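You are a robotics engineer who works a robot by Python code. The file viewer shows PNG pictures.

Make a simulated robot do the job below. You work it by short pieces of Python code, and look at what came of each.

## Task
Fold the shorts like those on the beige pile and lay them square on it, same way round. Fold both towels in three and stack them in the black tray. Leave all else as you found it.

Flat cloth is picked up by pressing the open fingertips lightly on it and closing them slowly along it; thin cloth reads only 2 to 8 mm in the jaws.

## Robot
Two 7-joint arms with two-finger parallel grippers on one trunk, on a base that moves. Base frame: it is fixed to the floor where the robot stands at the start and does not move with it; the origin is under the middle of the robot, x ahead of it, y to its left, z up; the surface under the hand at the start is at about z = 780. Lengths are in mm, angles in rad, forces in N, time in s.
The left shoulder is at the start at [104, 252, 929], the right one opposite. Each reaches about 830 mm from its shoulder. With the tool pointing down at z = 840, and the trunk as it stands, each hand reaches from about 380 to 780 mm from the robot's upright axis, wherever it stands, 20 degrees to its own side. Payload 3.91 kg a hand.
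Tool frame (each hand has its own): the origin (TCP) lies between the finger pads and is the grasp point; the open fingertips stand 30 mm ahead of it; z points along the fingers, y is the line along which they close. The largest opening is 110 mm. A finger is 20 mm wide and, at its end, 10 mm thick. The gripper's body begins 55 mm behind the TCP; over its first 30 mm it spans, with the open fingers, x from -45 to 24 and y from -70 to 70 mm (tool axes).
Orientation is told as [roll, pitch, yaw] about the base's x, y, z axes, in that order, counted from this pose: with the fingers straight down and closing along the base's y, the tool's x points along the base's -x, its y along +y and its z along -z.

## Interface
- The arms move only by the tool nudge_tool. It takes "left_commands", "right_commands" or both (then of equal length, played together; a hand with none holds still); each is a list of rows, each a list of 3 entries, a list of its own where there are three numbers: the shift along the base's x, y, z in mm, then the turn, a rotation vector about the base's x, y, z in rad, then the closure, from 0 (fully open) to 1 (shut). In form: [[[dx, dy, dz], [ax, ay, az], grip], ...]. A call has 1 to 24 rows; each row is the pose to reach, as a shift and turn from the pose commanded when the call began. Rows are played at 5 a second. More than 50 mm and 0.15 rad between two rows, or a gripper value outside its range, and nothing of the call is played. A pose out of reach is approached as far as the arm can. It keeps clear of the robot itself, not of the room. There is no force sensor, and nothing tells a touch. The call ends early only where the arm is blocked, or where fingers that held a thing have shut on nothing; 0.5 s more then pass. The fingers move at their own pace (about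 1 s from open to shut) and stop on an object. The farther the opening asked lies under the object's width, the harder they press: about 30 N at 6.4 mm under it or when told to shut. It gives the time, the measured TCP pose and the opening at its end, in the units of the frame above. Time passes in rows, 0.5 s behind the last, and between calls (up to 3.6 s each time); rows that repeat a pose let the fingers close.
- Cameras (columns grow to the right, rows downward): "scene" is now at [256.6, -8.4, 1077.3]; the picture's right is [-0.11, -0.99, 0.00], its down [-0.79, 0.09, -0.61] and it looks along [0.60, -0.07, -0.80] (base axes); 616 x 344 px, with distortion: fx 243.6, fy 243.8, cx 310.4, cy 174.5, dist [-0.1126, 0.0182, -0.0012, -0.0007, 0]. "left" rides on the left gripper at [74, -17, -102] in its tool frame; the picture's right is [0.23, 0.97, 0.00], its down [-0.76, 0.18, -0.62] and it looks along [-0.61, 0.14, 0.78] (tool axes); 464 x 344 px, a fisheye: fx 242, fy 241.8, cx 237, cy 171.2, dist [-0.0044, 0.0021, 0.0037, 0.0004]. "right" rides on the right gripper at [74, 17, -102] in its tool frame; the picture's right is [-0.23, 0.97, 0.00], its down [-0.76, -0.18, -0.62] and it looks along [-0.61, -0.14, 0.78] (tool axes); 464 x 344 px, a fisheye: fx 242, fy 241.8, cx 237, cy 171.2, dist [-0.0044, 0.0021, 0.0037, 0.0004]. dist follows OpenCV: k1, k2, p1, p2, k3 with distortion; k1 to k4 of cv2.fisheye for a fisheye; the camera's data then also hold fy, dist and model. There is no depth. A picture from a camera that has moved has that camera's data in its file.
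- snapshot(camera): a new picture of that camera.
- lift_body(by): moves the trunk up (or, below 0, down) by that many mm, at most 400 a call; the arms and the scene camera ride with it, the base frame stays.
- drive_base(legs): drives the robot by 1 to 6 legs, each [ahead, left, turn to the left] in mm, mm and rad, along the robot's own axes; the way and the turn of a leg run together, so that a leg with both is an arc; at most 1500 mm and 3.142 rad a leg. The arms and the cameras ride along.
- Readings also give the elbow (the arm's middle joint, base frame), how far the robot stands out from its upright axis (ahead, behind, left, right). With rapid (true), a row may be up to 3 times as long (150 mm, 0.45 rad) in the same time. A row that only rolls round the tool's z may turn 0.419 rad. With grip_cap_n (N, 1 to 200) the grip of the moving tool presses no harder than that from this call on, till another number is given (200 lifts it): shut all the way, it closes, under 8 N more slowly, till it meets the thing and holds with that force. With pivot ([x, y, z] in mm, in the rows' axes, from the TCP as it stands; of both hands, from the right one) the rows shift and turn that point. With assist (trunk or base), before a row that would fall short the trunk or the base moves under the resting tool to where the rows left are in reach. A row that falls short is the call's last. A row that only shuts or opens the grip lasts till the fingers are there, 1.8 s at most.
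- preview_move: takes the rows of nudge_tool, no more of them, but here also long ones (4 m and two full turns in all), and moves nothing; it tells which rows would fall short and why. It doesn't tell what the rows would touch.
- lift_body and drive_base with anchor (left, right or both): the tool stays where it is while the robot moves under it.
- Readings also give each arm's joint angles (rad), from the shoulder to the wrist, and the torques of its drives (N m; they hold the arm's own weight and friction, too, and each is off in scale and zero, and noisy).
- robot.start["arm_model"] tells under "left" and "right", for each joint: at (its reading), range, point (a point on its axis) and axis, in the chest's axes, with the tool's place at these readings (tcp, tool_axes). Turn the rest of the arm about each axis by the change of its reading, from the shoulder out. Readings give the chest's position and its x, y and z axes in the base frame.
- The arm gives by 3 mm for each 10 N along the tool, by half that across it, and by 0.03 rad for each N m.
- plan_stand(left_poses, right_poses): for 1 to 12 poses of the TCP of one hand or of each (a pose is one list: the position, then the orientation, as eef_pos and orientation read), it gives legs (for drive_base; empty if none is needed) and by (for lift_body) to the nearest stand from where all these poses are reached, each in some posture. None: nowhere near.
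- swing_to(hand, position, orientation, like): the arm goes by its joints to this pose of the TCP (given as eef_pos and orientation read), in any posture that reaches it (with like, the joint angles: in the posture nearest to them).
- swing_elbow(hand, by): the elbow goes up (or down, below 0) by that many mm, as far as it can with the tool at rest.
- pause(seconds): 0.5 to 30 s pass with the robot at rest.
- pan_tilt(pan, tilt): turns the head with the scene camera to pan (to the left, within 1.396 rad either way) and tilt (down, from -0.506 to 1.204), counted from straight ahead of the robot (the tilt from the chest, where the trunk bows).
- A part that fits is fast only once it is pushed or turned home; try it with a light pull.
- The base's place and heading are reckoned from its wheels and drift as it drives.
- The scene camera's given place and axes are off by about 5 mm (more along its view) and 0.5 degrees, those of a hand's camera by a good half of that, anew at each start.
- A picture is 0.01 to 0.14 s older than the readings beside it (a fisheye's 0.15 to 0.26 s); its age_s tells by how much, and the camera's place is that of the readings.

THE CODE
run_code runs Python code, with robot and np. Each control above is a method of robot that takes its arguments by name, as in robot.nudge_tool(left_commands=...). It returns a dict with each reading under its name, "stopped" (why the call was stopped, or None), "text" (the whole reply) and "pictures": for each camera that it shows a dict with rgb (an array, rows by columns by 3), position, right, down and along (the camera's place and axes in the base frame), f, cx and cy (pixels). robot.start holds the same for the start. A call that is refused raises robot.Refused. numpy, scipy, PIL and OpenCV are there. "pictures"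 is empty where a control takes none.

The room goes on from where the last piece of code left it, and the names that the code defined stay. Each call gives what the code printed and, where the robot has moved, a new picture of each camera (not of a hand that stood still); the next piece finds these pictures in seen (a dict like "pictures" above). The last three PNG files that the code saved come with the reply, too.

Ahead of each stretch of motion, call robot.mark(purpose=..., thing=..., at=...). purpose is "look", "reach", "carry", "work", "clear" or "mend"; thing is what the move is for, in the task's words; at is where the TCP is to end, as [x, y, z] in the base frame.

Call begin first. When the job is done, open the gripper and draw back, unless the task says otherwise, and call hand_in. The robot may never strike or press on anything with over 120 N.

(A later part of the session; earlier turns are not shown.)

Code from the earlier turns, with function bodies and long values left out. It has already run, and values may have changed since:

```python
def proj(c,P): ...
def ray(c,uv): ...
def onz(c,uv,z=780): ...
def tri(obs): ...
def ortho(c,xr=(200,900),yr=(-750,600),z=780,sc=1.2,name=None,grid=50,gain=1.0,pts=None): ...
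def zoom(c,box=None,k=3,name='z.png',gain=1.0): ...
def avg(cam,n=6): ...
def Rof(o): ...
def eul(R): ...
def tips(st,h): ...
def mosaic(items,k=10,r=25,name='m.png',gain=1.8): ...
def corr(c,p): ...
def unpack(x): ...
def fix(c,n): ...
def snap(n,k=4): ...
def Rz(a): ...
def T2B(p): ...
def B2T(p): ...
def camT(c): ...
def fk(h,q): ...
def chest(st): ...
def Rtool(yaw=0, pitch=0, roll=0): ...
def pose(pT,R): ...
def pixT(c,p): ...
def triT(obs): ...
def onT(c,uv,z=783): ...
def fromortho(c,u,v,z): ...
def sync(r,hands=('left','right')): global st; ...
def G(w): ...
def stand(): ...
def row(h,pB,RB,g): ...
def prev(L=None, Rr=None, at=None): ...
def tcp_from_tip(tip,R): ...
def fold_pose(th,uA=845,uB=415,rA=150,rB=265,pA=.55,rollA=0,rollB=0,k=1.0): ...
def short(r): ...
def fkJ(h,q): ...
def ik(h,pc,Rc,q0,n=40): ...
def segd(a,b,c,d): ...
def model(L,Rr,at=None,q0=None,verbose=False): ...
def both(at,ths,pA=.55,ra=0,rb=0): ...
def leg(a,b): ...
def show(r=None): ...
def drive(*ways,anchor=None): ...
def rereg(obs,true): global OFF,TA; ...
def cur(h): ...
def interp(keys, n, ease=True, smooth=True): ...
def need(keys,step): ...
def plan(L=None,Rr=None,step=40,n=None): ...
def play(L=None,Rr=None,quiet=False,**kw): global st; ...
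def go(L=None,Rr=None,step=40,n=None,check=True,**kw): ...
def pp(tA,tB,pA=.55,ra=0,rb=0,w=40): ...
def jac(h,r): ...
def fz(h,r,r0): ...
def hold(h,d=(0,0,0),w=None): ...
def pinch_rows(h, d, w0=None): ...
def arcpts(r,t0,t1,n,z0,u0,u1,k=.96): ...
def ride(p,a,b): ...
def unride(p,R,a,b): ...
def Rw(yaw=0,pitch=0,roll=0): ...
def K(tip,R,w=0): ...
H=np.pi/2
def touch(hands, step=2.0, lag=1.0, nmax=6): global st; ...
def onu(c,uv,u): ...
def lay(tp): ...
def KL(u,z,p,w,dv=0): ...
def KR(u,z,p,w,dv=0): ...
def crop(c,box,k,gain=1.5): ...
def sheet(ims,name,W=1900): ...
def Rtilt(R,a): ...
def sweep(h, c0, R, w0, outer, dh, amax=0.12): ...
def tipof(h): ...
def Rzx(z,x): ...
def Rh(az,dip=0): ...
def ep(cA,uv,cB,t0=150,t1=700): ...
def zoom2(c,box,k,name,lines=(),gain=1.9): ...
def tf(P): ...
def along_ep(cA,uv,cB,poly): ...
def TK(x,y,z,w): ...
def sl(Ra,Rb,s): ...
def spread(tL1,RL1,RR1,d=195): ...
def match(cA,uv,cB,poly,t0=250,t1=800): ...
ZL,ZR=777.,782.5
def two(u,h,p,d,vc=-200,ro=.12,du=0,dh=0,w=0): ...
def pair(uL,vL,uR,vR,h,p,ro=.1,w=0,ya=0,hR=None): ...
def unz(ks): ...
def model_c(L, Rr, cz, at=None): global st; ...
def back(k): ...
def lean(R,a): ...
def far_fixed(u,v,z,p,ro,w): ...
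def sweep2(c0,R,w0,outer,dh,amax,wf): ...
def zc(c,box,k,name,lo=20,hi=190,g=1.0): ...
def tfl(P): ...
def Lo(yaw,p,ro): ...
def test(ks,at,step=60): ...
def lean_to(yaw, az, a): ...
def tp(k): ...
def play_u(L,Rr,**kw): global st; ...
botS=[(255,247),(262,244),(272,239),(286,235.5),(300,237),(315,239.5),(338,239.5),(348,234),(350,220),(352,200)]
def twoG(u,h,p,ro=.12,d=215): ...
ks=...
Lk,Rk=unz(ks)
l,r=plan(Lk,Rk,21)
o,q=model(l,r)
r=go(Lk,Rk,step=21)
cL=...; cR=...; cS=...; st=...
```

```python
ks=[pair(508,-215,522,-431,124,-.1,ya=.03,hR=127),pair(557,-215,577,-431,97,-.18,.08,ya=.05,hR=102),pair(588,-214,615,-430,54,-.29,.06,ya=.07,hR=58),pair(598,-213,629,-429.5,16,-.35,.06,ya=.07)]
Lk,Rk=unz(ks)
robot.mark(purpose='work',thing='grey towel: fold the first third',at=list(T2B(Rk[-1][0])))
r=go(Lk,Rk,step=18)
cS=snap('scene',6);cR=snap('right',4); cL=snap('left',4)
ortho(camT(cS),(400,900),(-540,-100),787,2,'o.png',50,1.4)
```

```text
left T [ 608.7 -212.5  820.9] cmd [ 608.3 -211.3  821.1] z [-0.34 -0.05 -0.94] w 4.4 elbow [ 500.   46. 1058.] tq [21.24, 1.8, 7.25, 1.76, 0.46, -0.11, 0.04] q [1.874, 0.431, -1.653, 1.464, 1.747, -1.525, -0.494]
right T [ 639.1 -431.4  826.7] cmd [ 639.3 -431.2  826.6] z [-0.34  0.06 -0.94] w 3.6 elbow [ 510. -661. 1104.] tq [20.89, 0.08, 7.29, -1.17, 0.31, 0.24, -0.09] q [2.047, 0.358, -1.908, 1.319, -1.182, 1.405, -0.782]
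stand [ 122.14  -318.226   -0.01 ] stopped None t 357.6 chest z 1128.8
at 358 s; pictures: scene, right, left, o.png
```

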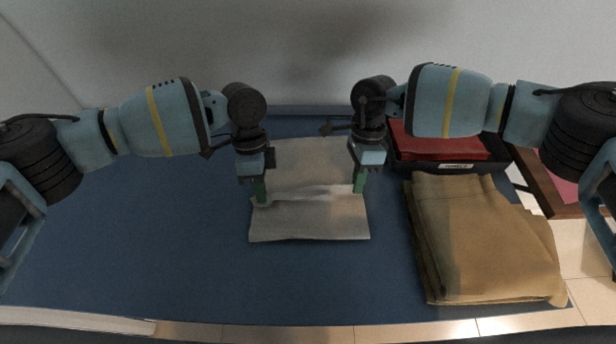

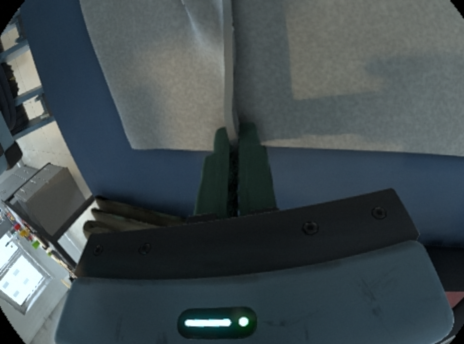

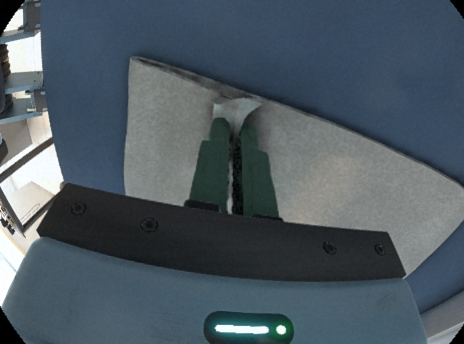

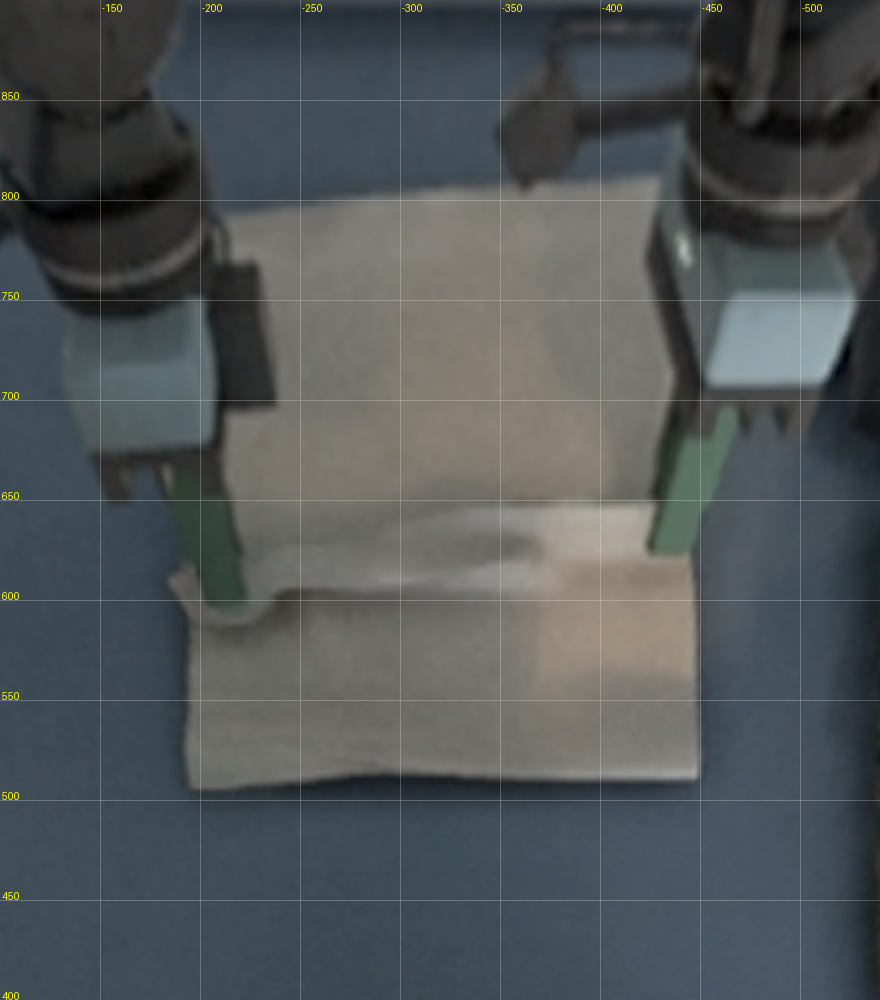

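```python
cL=snap('left',10);cS=snap('scene',10);cR=snap('right',10)
zc(cL,(120,40,290,160),7,'l.png',10,160,1.1)
zc(cS,(235,170,385,250),7,'s.png',10,150,1.1)
zc(cR,(110,0,300,170),5,'r.png',10,140,1.1)
```

```text
at 358 s; pictures: l.png, s.png, r.png
```

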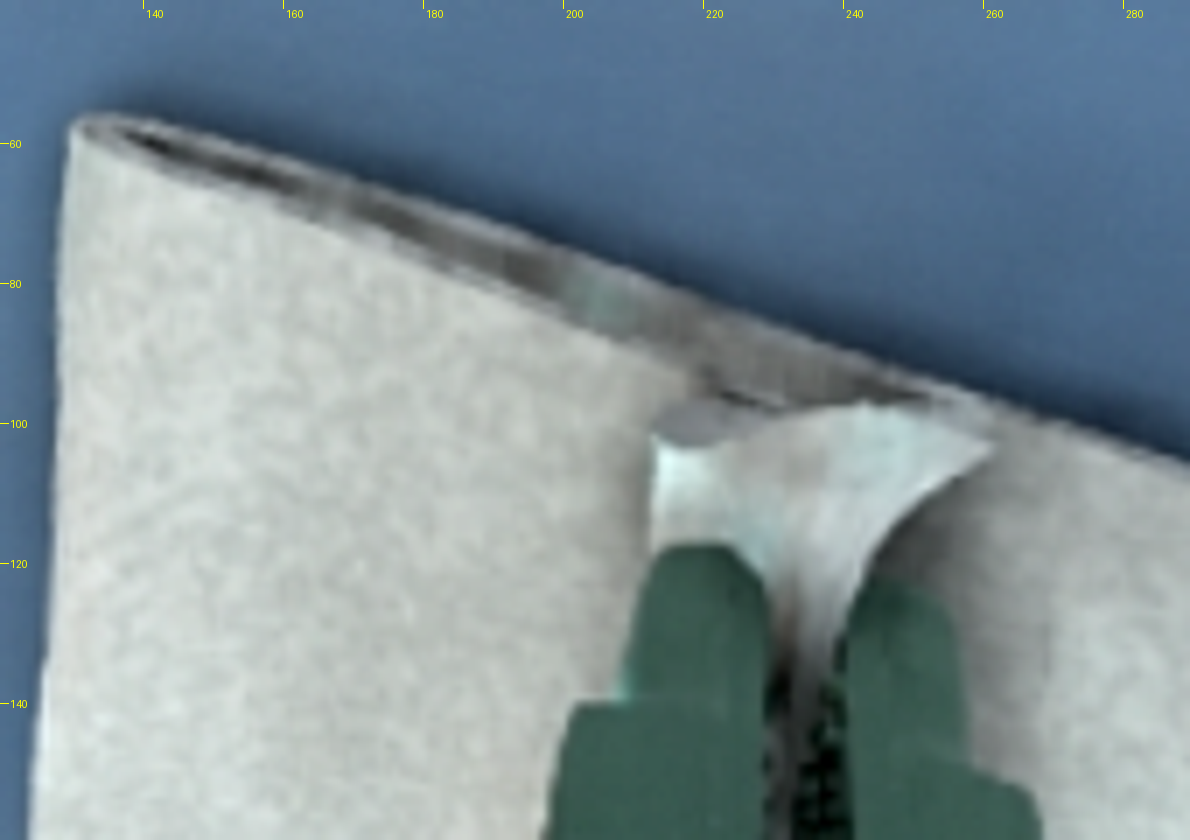

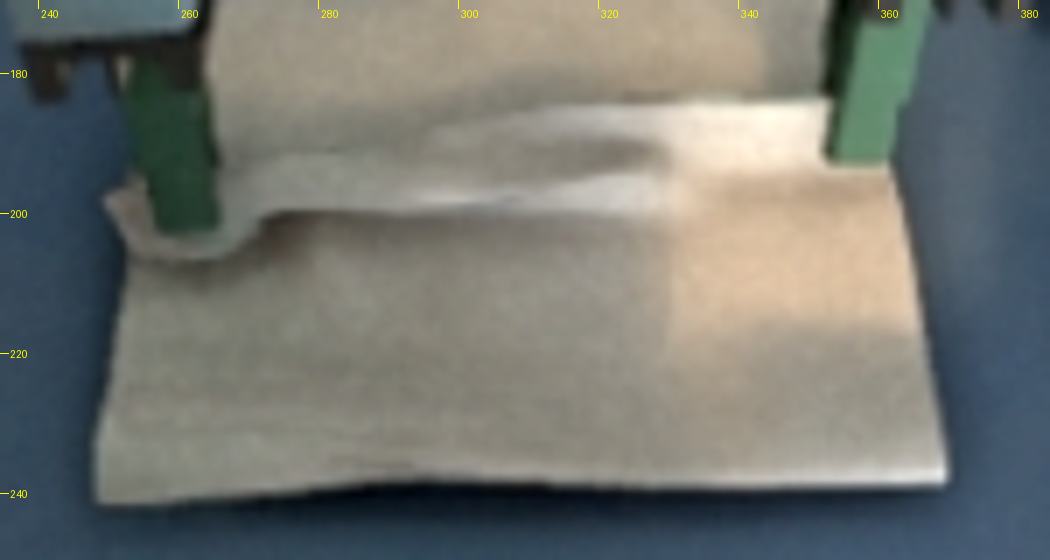

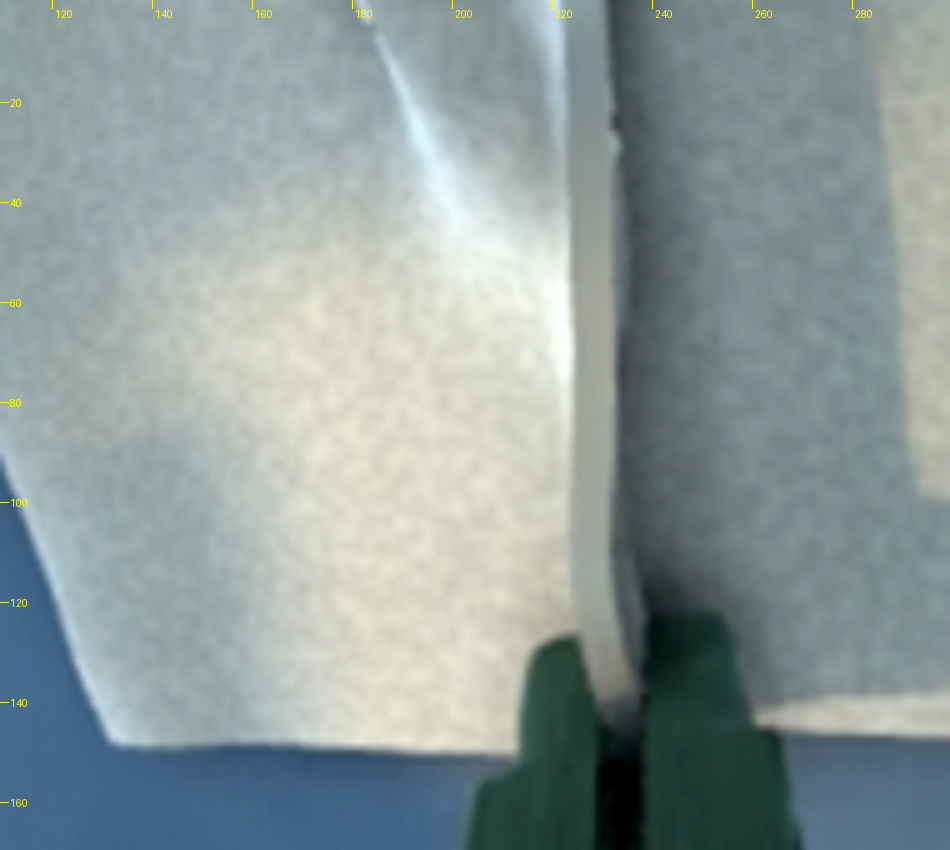

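```python
ks=[pair(588,-213,615,-430,62,-.28,.06,ya=.07,hR=58),pair(545,-215,572,-431,112,-.15,.08,ya=.07,hR=104),pair(490,-218,522,-434,122,-.02,.1,ya=.07,hR=121),pair(474,-219,508,-435,106,0,.1,ya=.07,hR=117)]
ks2=[pair(520,-217,547,-433,110,-.1,.1,ya=.07,hR=116),pair(565,-215,594,-431,86,-.2,.08,ya=.07,hR=90),pair(594,-213.5,624,-430,46,-.3,.06,ya=.07,hR=48),pair(603,-213,632,-429.5,17,-.35,.06,ya=.07)]
robot.mark(purpose='mend',thing='grey towel: lay the first third again without the pleat',at=list(T2B(ks2[-1][1][0])))
r=go(*unz(ks),step=22,quiet=True)
cS=snap('scene',6);cL=snap('left',6)
ortho(camT(cS),(400,900),(-540,-100),790,2,'o.png',50,1.4)
```

```text
at 361 s; pictures: scene, right, left, o.png
```

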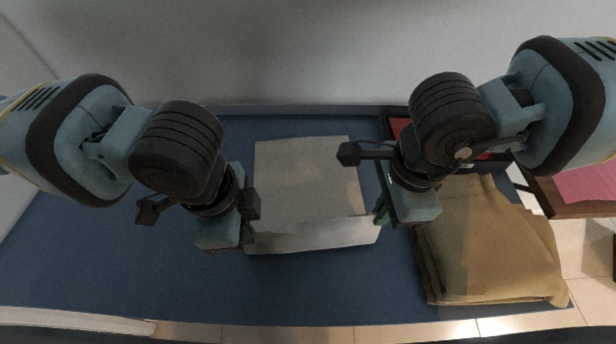

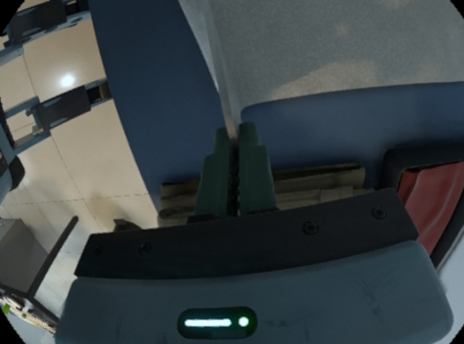

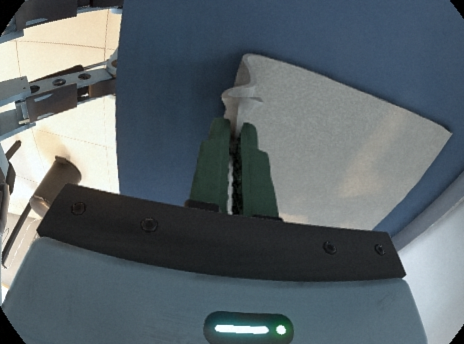

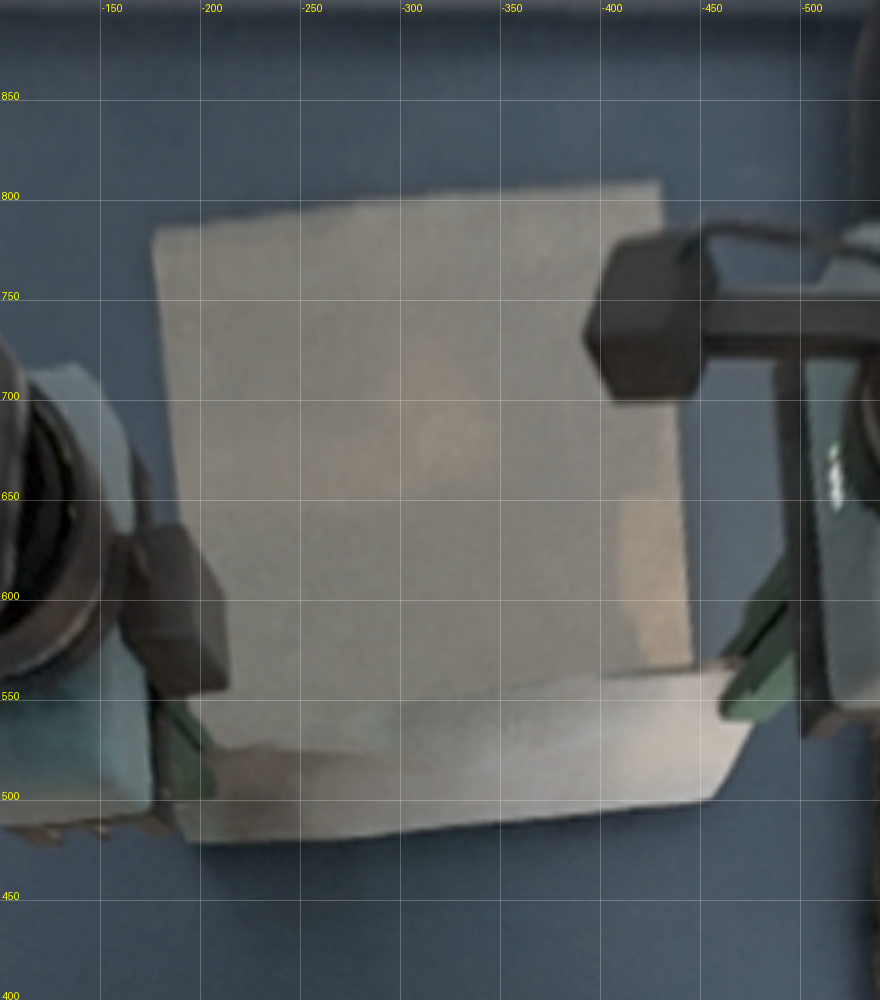

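```python
ks2=[pair(515,-217,545,-433,106,-.1,.1,ya=.07,hR=114),pair(561,-215,592,-431,83,-.2,.08,ya=.07,hR=88),pair(591,-213.5,622,-430,45,-.3,.06,ya=.07,hR=47),pair(601,-213,631,-429.5,17,-.35,.06,ya=.07)]
robot.mark(purpose='work',thing='grey towel: fold the first third',at=list(T2B(ks2[-1][1][0])))
r=go(*unz(ks2),step=18,quiet=True)
cS=snap('scene',6);cL=snap('left',6)
ortho(camT(cS),(400,900),(-540,-100),788,2,'o.png',50,1.4)
zc(cL,(100,30,290,160),6,'l.png',10,160,1.1)
```

```text
at 364 s; pictures: scene, right, left, o.png, l.png
```

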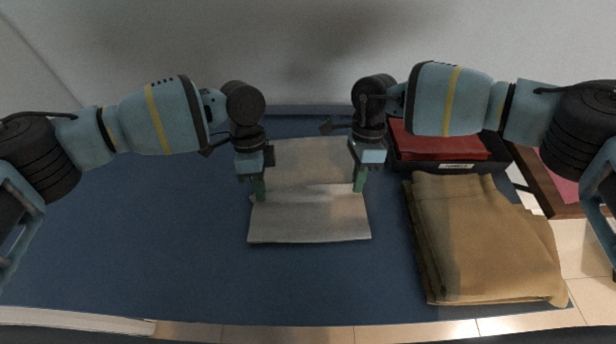

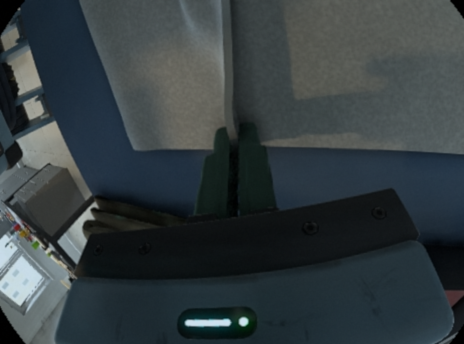

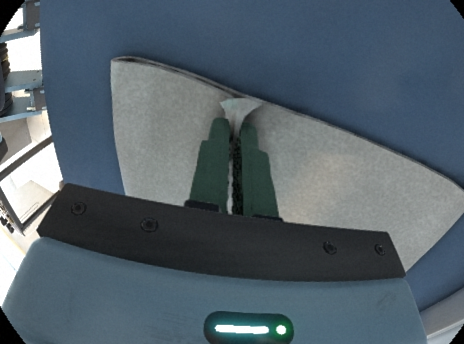

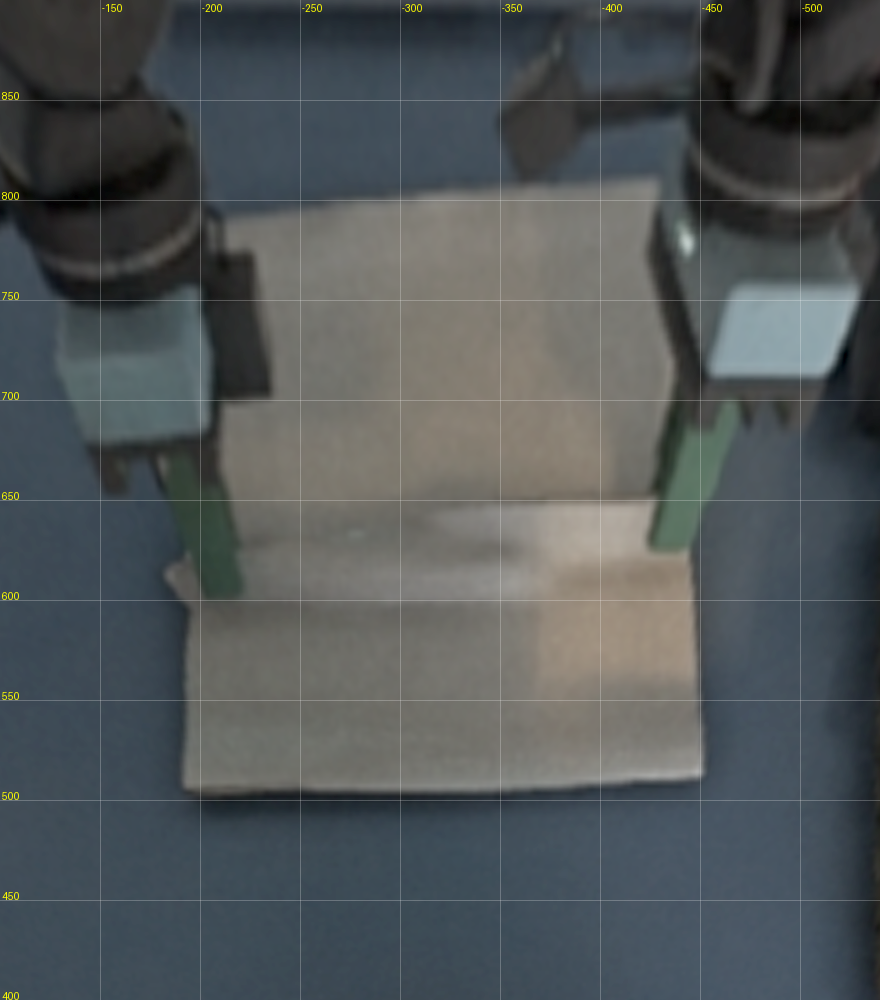

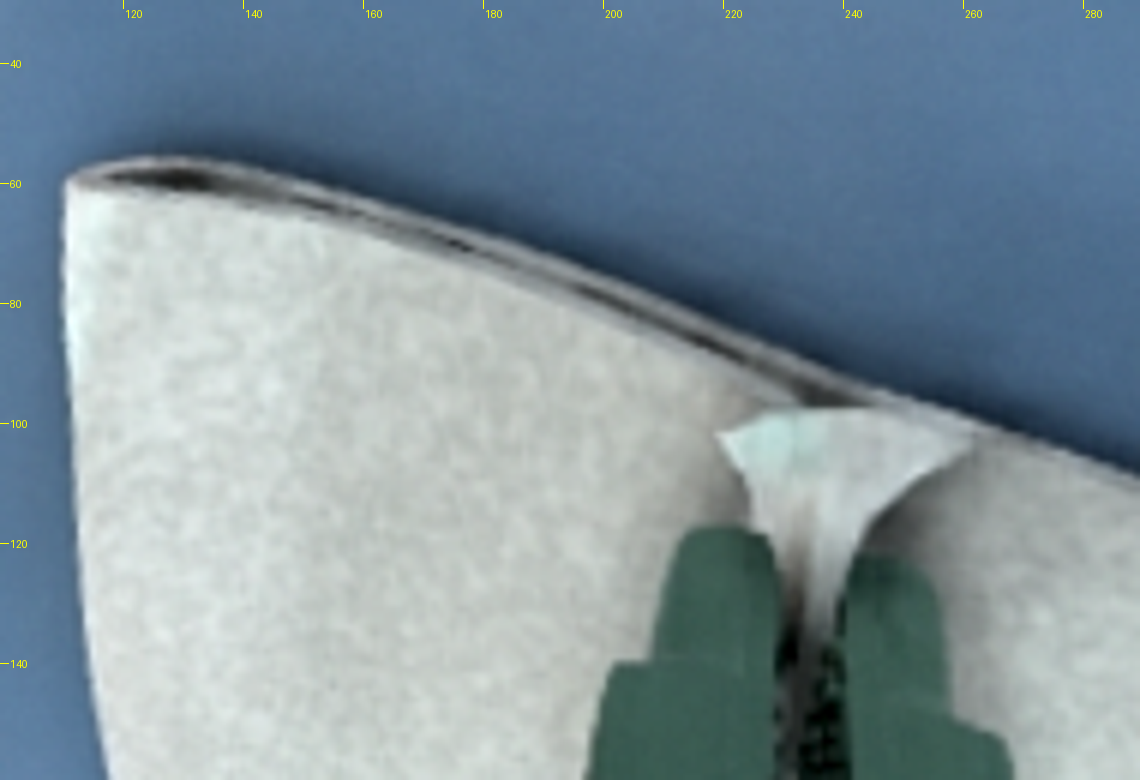

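```python
play(*unz([pair(607,-213,632,-429.5,17,-.35,.06,0,.07),pair(611,-213,635,-429.5,18,-.35,.06,20,.07)]),quiet=True)
ks=[pair(628,-212,650,-428,42,-.3,.06,28,.07),pair(700,-204,725,-418,62,-.1,.06,36,.05),(K((762,-198,825),Rw(-H+.09,.04,-.03),38),K((788,-409,830),Rtilt(lean(Rw(-H-.12,0,0),.16),-.06),38))]
Lk,Rk=unz(ks)
robot.mark(purpose='reach',thing='grey towel, far corners',at=list(T2B(Rk[-1][0])))
r=go(Lk,Rk,step=27)
cS=snap('scene',6);cR=snap('right',6); cL=snap('left',6)
ortho(camT(cS),(450,850),(-520,-120),788,2,'o.png',50,1.4)
ortho(camT(cL),(450,850),(-370,-120),781,2.4,'l.png',50,1.4)
ortho(camT(cR),(450,850),(-520,-270),786.5,2.4,'r.png',50,1.6)
```

```text
left T [ 761.6 -197.4  855. ] cmd [ 760.8 -197.1  855. ] z [ 0.04 -0.03 -1.  ] w 38.4 elbow [ 517.    2. 1088.] tq [24.25, 1.58, 6.64, 0.64, 0.1, 0.13, 0.01] q [1.981, 0.295, -1.665, 1.066, 1.553, -1.377, -0.703]
right T [ 785.7 -413.6  859.8] cmd [ 785.6 -413.5  859.6] z [ 0.08  0.15 -0.99] w 36.6 elbow [ 520. -610. 1114.] tq [22.81, -0.11, 6.39, -2.03, 0.24, 0.0, -0.09] q [2.079, 0.204, -1.885, 0.923, -1.297, 1.176, -0.778]
stand [ 122.042 -318.208   -0.01 ] stopped None t 367.3 chest z 1128.1
at 367 s; pictures: scene, right, left, o.png, l.png, r.png
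```

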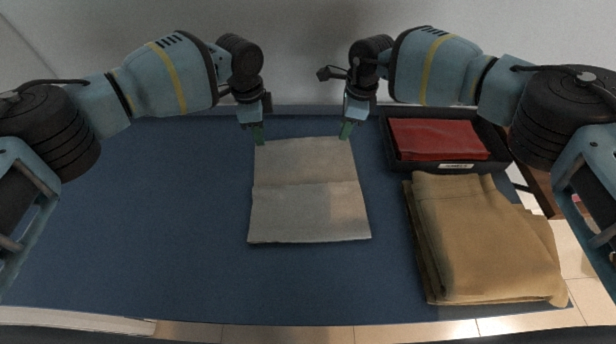

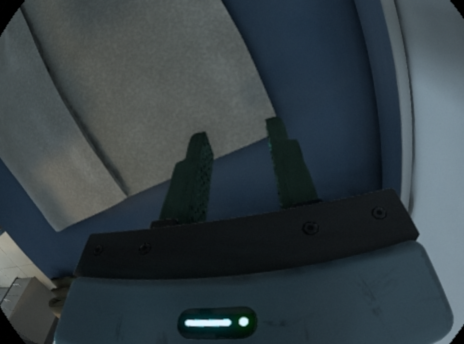

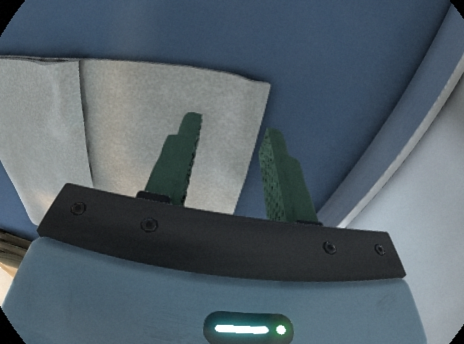

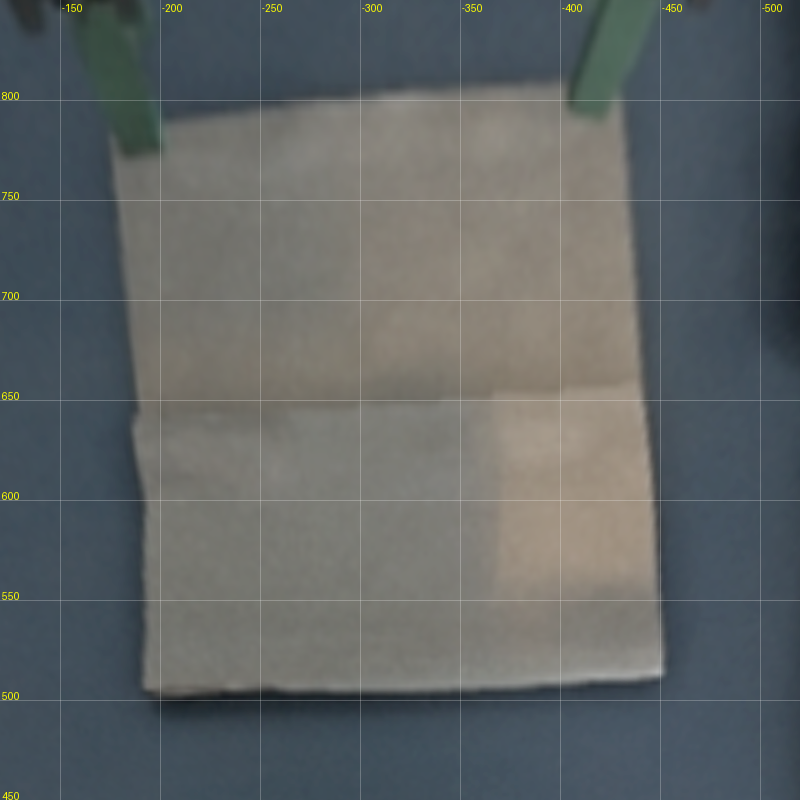

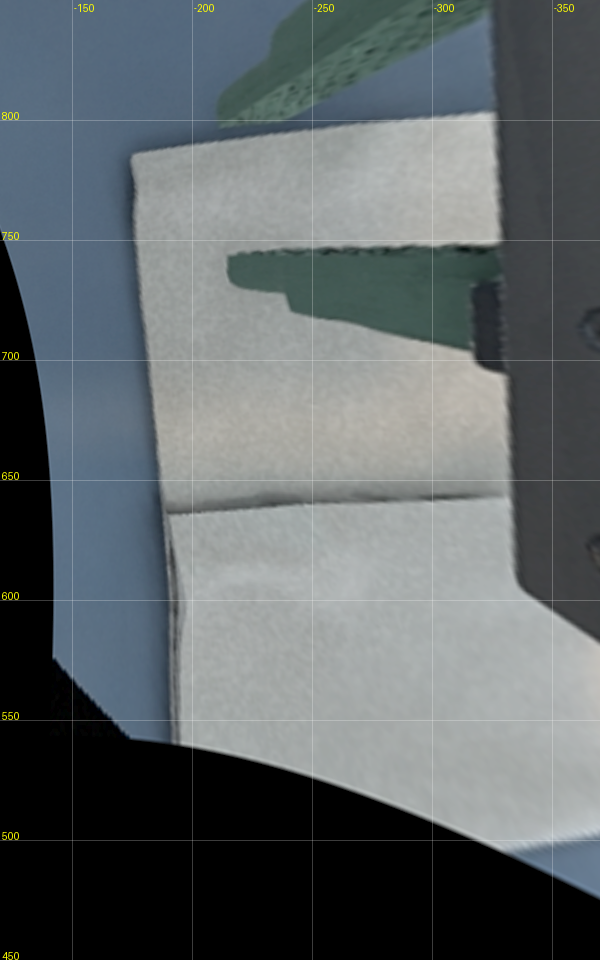

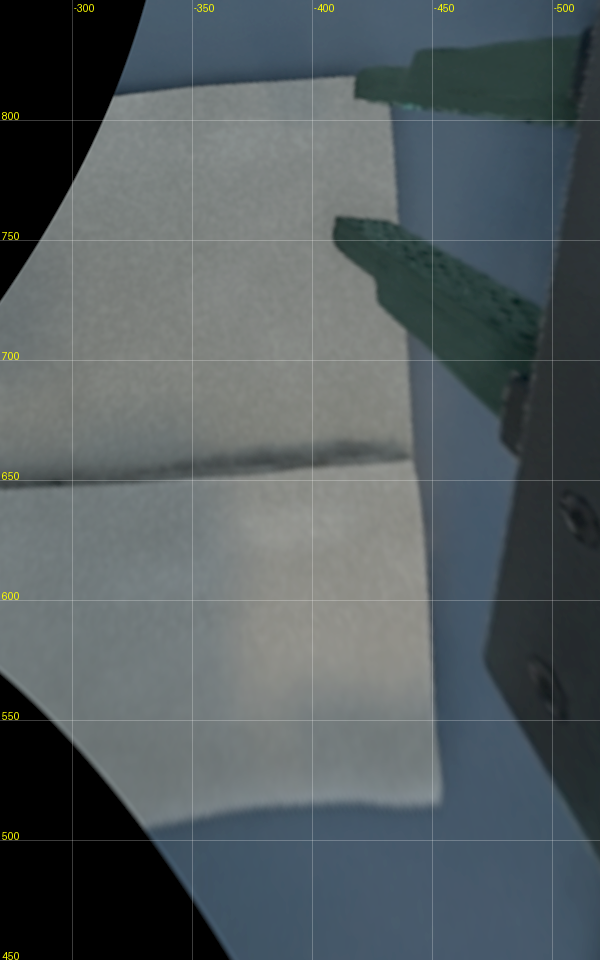

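```python
RgL=Rw(-H+.1,0,0);gL=np.array([774.,-197,776.5]);gR=np.array([804.,-410,784.])
for ya,le in [(-.1,.12),(-.15,.18),(-.22,.2),(-.3,.22)]:
    RgR=lean(Rw(-H+ya,0,0),le)
    Lk=[K(gL+[-1,0,14],Rtilt(RgL,3/48),38),K(gL,Rtilt(RgL,3/48),38)];Rk=[K(gR+[-2,0,14],Rtilt(RgR,3/48),38),K(gR,Rtilt(RgR,3/48),38)]
    o,q=model(Lk,Rk);m=short(prev(Lk+sweep2(gL,RgL,38,1,3,.14,7),Rk+sweep2(gR,RgR,38,1,3,.14,7)));print(ya,le,o[-1],q['right'][3].round(2),m)
    if m=='ok' and q['right'][3]>.3: break
robot.mark(purpose='reach',thing='grey towel, far corners',at=list(T2B(Rk[-1][0])))
r=go(Lk,Rk,step=10)
```

```text
-0.1 0.12 (219, 0, 8, -56) 0.31 r:row 1, 2, 3, 4, 5, 6, 7, 8, 9 (row 1: the arm is stretched
-0.15 0.18 (221, 0, 2, -56) 0.19 ok
-0.22 0.2 (222, 0, 0, -56) 0.36 ok
left T [ 776.2 -197.5  807.4] cmd [ 775.9 -196.8  806.4] z [-0.06 -0.01 -1.  ] w 35.5 elbow [ 519.  -58. 1058.] tq [23.31, 0.41, 4.04, 0.32, 0.16, 0.08, -0.13] q [1.89, 0.115, -1.651, 0.674, 1.58, -1.419, -0.909]
right T [ 804.4 -416.3  817.2] cmd [ 804.5 -416.2  813.3] z [-0.01  0.21 -0.98] w 36.2 elbow [ 517. -539. 1064.] tq [20.11, 0.0, 2.55, -1.23, 0.06, -0.31, -0.03] q [1.923, -0.007, -1.81, 0.377, -1.192, 1.292, -1.028]
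stand [ 122.042 -318.208   -0.01 ] stopped None t 369.4 chest z 1128.3
at 369 s; pictures: scene, right, left
```

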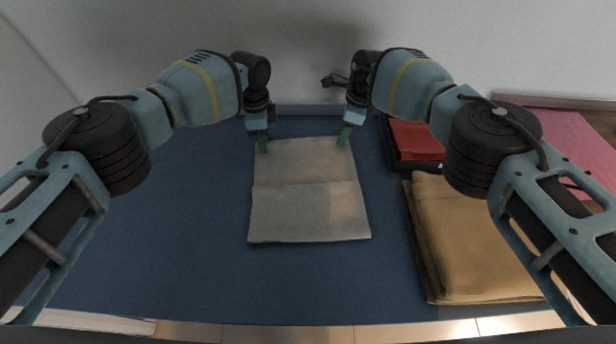

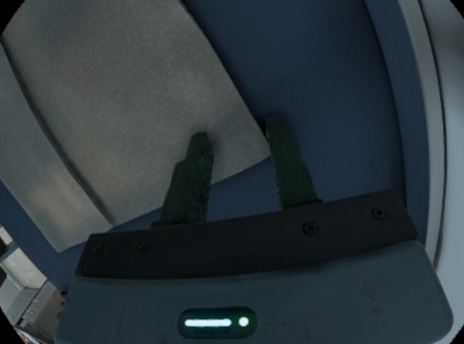

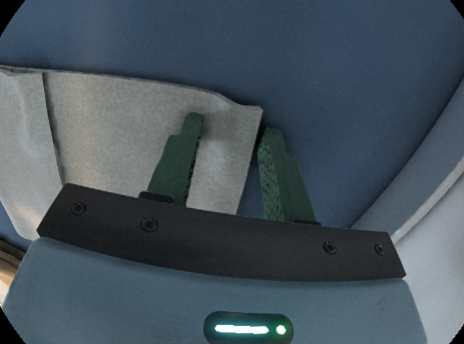

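```python
cR=snap('right',10);zc(cR,(225,90,315,180),10,'r.png',0,100,1.3)
pR=B2T(st['right_eef_pos']);RR=cur('right')[1];tipR=pR+RR[:,2]*30
for x in (10,-10):
    P=tipR+RR@[x,18,0];print(x,P.round(1),pixT(cR,P).round(1))
print(onT(cR,(255,122),788).round(1),onT(cR,(268,146),788).round(1))
```

```text
10 [ 823.6 -404.2  788.7] [263.2 118.6]
-10 [ 819.3 -423.3  784.8] [268.5 145.8]
[[ 818.1 -404.4  788. ]] [[ 819.4 -422.1  788. ]]
at 369 s; pictures: r.png
```

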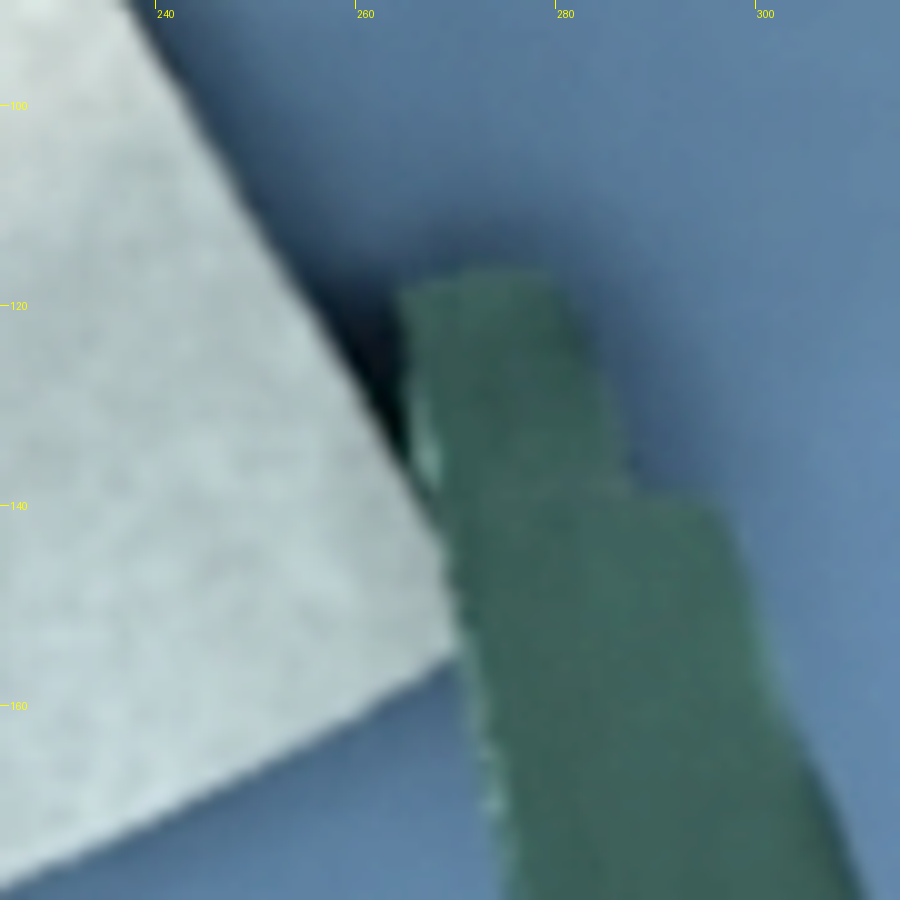

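```python
rl=sweep2(gL+[0,0,-1],RgL,38,1,3,.14,7);rr=sweep2(gR+[0,0,1],RgR,38,1,3,.14,7)
robot.mark(purpose='work',thing='grey towel: pinch the far corners',at=list(T2B(rr[-1][0])))
play(rl,rr)
cR=snap('right',4); cL=snap('left',4)
zc(cL,(160,60,320,220),5,'l.png',10,170,1.2);zc(cR,(160,60,320,220),5,'r.png',0,110,1.3)
```

```text
left T [ 764.3 -198.8  807.4] cmd [ 762.7 -198.1  805.2] z [-0.13 -0.01 -0.99] w 4.8 elbow [ 519.  -63. 1056.] tq [21.47, 0.99, 3.36, 0.86, 0.13, -0.23, -0.01] q [1.883, 0.101, -1.635, 0.648, 1.607, -1.485, -0.927]
right T [ 792.3 -413.1  816.9] cmd [ 791.7 -413.3  814.1] z [-0.09  0.23 -0.97] w 5.3 elbow [ 515. -525. 1060.] tq [19.6, -1.61, 2.54, -1.13, 0.25, 0.29, -0.1] q [1.908, -0.047, -1.789, 0.286, -1.162, 1.377, -1.084]
stand [ 122.042 -318.208   -0.01 ] stopped None t 371.0 chest z 1128.2
at 371 s; pictures: scene, right, left, l.png, r.png
```

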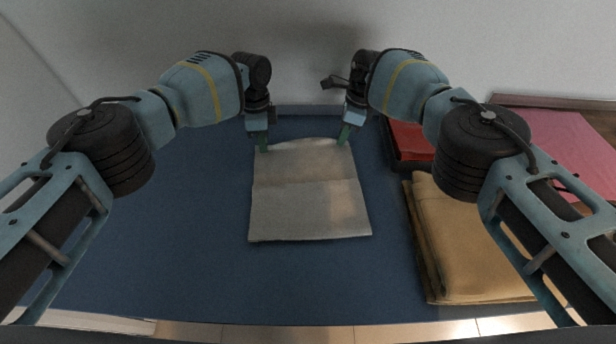

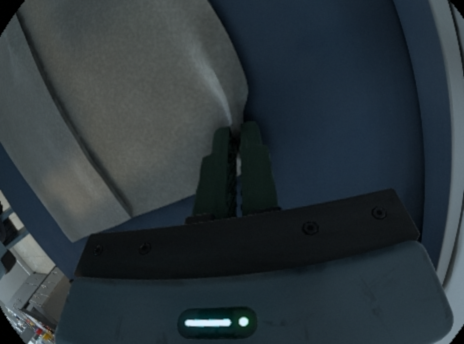

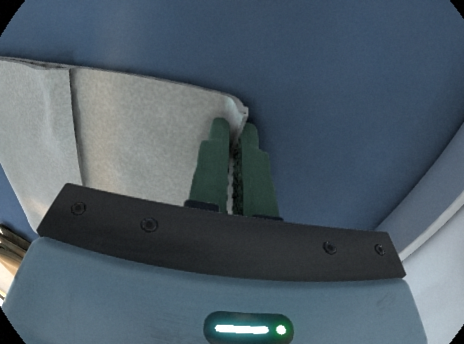

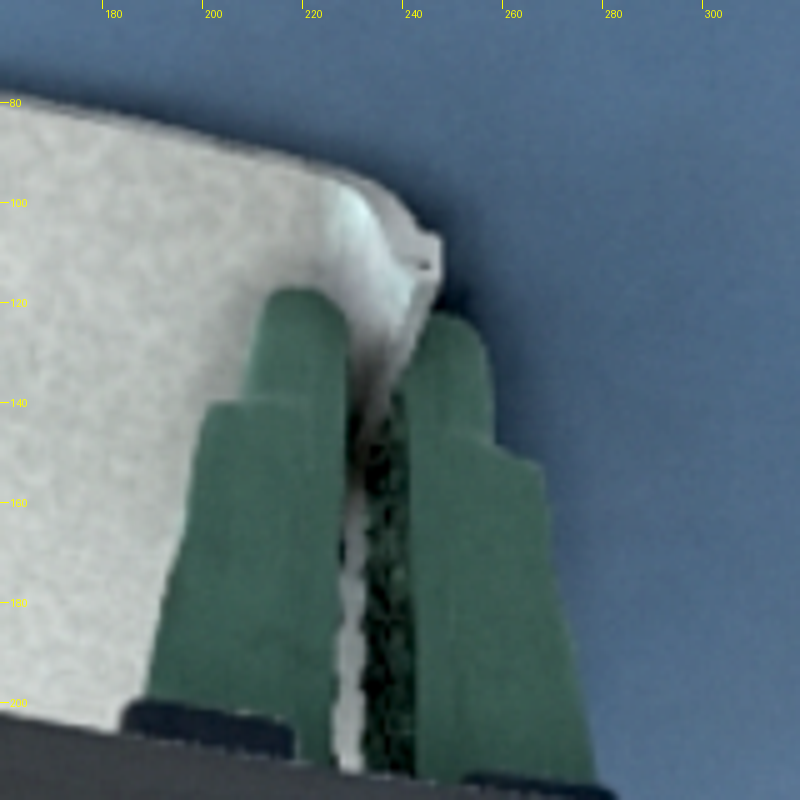

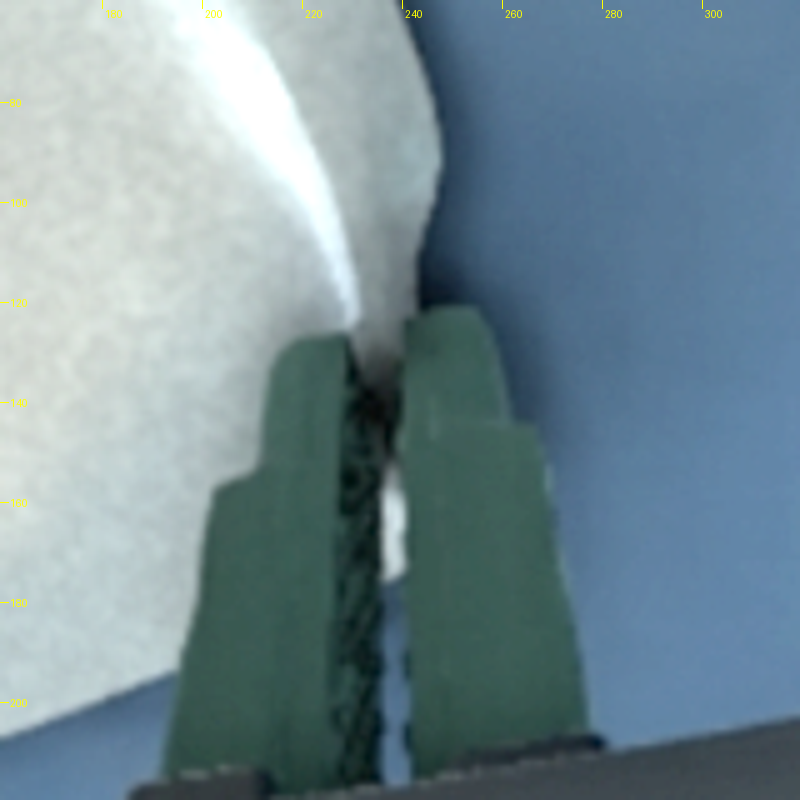

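```python
ks=[pair(749,-200,776,-407.5,38,-.02,.1,ya=0,hR=43),pair(703,-204,727,-412,87,.15,.1,ya=.03,hR=92),pair(644,-209,665,-417,102,.33,.1,ya=.05,hR=107),pair(586,-213,605,-421.5,82,.48,.1,ya=.06,hR=86),pair(550,-216,568,-424.5,46,.58,.08,ya=.06,hR=48),pair(539,-217,557,-425.5,21,.62,.06,ya=.06)]
Lk,Rk=unz(ks)
robot.mark(purpose='work',thing='grey towel: fold the last third',at=list(T2B(Rk[-1][0])))
r=go(Lk,Rk,step=19)
cS=snap('scene',6);cR=snap('right',4); cL=snap('left',4)
ortho(camT(cS),(400,800),(-520,-120),793,2,'o.png',50,1.4)
zc(cL,(100,20,400,220),3,'l.png',10,170,1.2);zc(cR,(100,20,400,220),3,'r.png',0,120,1.3)
```

```text
left T [ 522.1 -215.9  821.5] cmd [ 521.6 -215.5  822.4] z [ 0.58 -0.05 -0.81] w 4.4 elbow [ 481.   85. 1050.] tq [15.05, 1.87, 5.81, 2.82, -0.46, -0.26, -0.13] q [1.869, 0.553, -1.941, 2.365, 0.506, -1.545, 0.468]
right T [ 539.9 -426.9  827.9] cmd [ 539.6 -427.   827.9] z [ 0.58  0.05 -0.81] w 4.9 elbow [ 497. -697. 1134.] tq [14.91, -0.09, 6.18, 0.96, -0.21, 0.48, -0.08] q [2.173, 0.461, -2.204, 2.337, -2.548, 1.333, 0.543]
stand [ 122.14  -318.226   -0.01 ] stopped None t 377.1 chest z 1127.8
at 377 s; pictures: scene, right, left, o.png, l.png, r.png
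```

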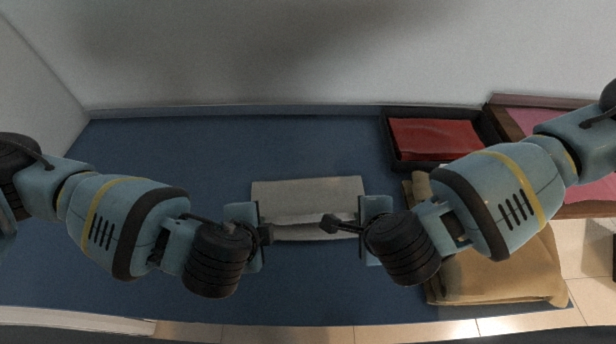

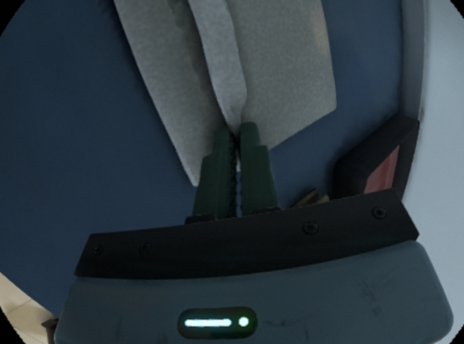

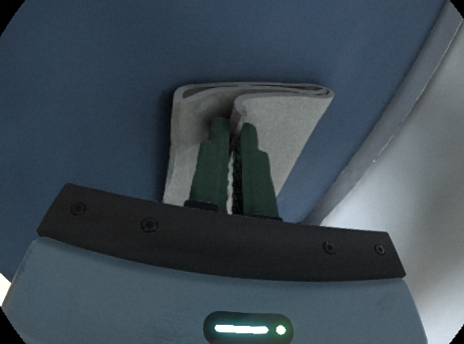

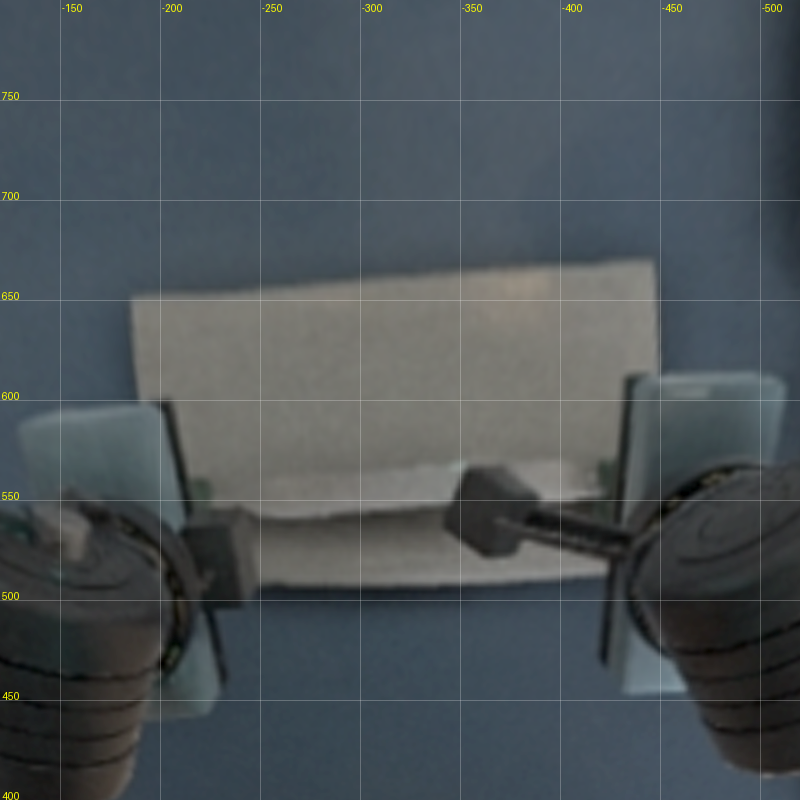

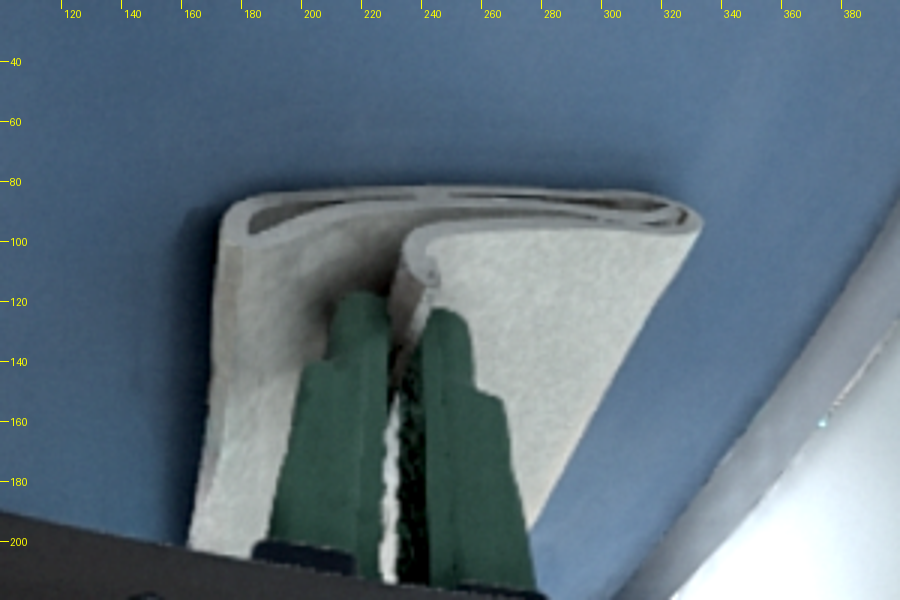

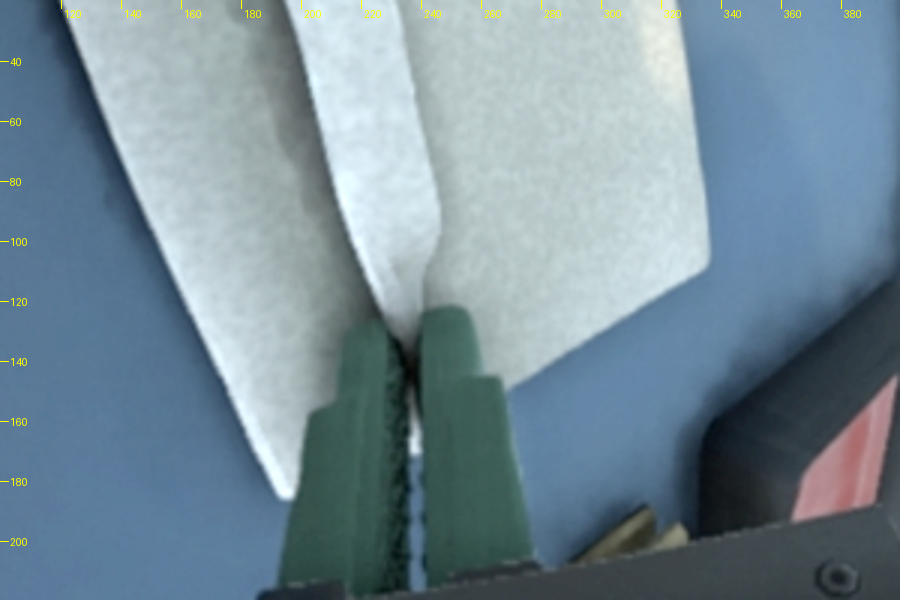

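```python
def far_fixed2(u,v,z,p,ro,w,ya=.06):
    R=Rw(-H+ya,p,ro);return K(np.array([u,v,z])-R[:,1]*w/2,R,w)
ps=[(.56,12,541,28),(.44,22,540,35),(.32,33,540,41),(.21,44,542,44),(.12,52,544,42)]
rl=[far_fixed2(u,-217,ZL+h,p,-.05,w) for p,w,u,h in ps];rr=[far_fixed2(u+18,-425.5,ZR+h-1,p,.05,w) for p,w,u,h in ps]
robot.mark(purpose='clear',thing='grey towel',at=list(T2B(rr[-1][0])))
play(rl,rr)
cS=snap('scene',6);cR=snap('right',6); cL=snap('left',6)
ortho(camT(cS),(400,800),(-520,-120),793,2,'o.png',50,1.4)
ortho(camT(cL),(450,700),(-330,-140),788,3.5,'l.png',20,1.3)
ortho(camT(cR),(450,700),(-490,-300),793,3.5,'r.png',20,1.5)
```

```text
left T [ 515.1 -217.8  845.5] cmd [ 514.6 -217.2  845.7] z [ 0.12 -0.05 -0.99] w 52.5 elbow [ 481.   97. 1081.] tq [16.53, 1.19, 7.09, 2.0, 0.0, 0.0, -0.06] q [1.957, 0.599, -1.742, 2.201, 1.234, -1.395, 0.14]
right T [ 533.1 -429.1  849.9] cmd [ 532.6 -428.4  850.1] z [ 0.12  0.05 -0.99] w 52.5 elbow [ 484. -714. 1175.] tq [16.57, 0.29, 6.56, -0.13, -0.07, -0.02, -0.1] q [2.309, 0.524, -2.105, 2.161, -1.765, 1.072, 0.026]
stand [ 122.042 -318.208   -0.01 ] stopped None t 379.1 chest z 1127.2
at 379 s; pictures: scene, right, left, o.png, l.png, r.png
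```

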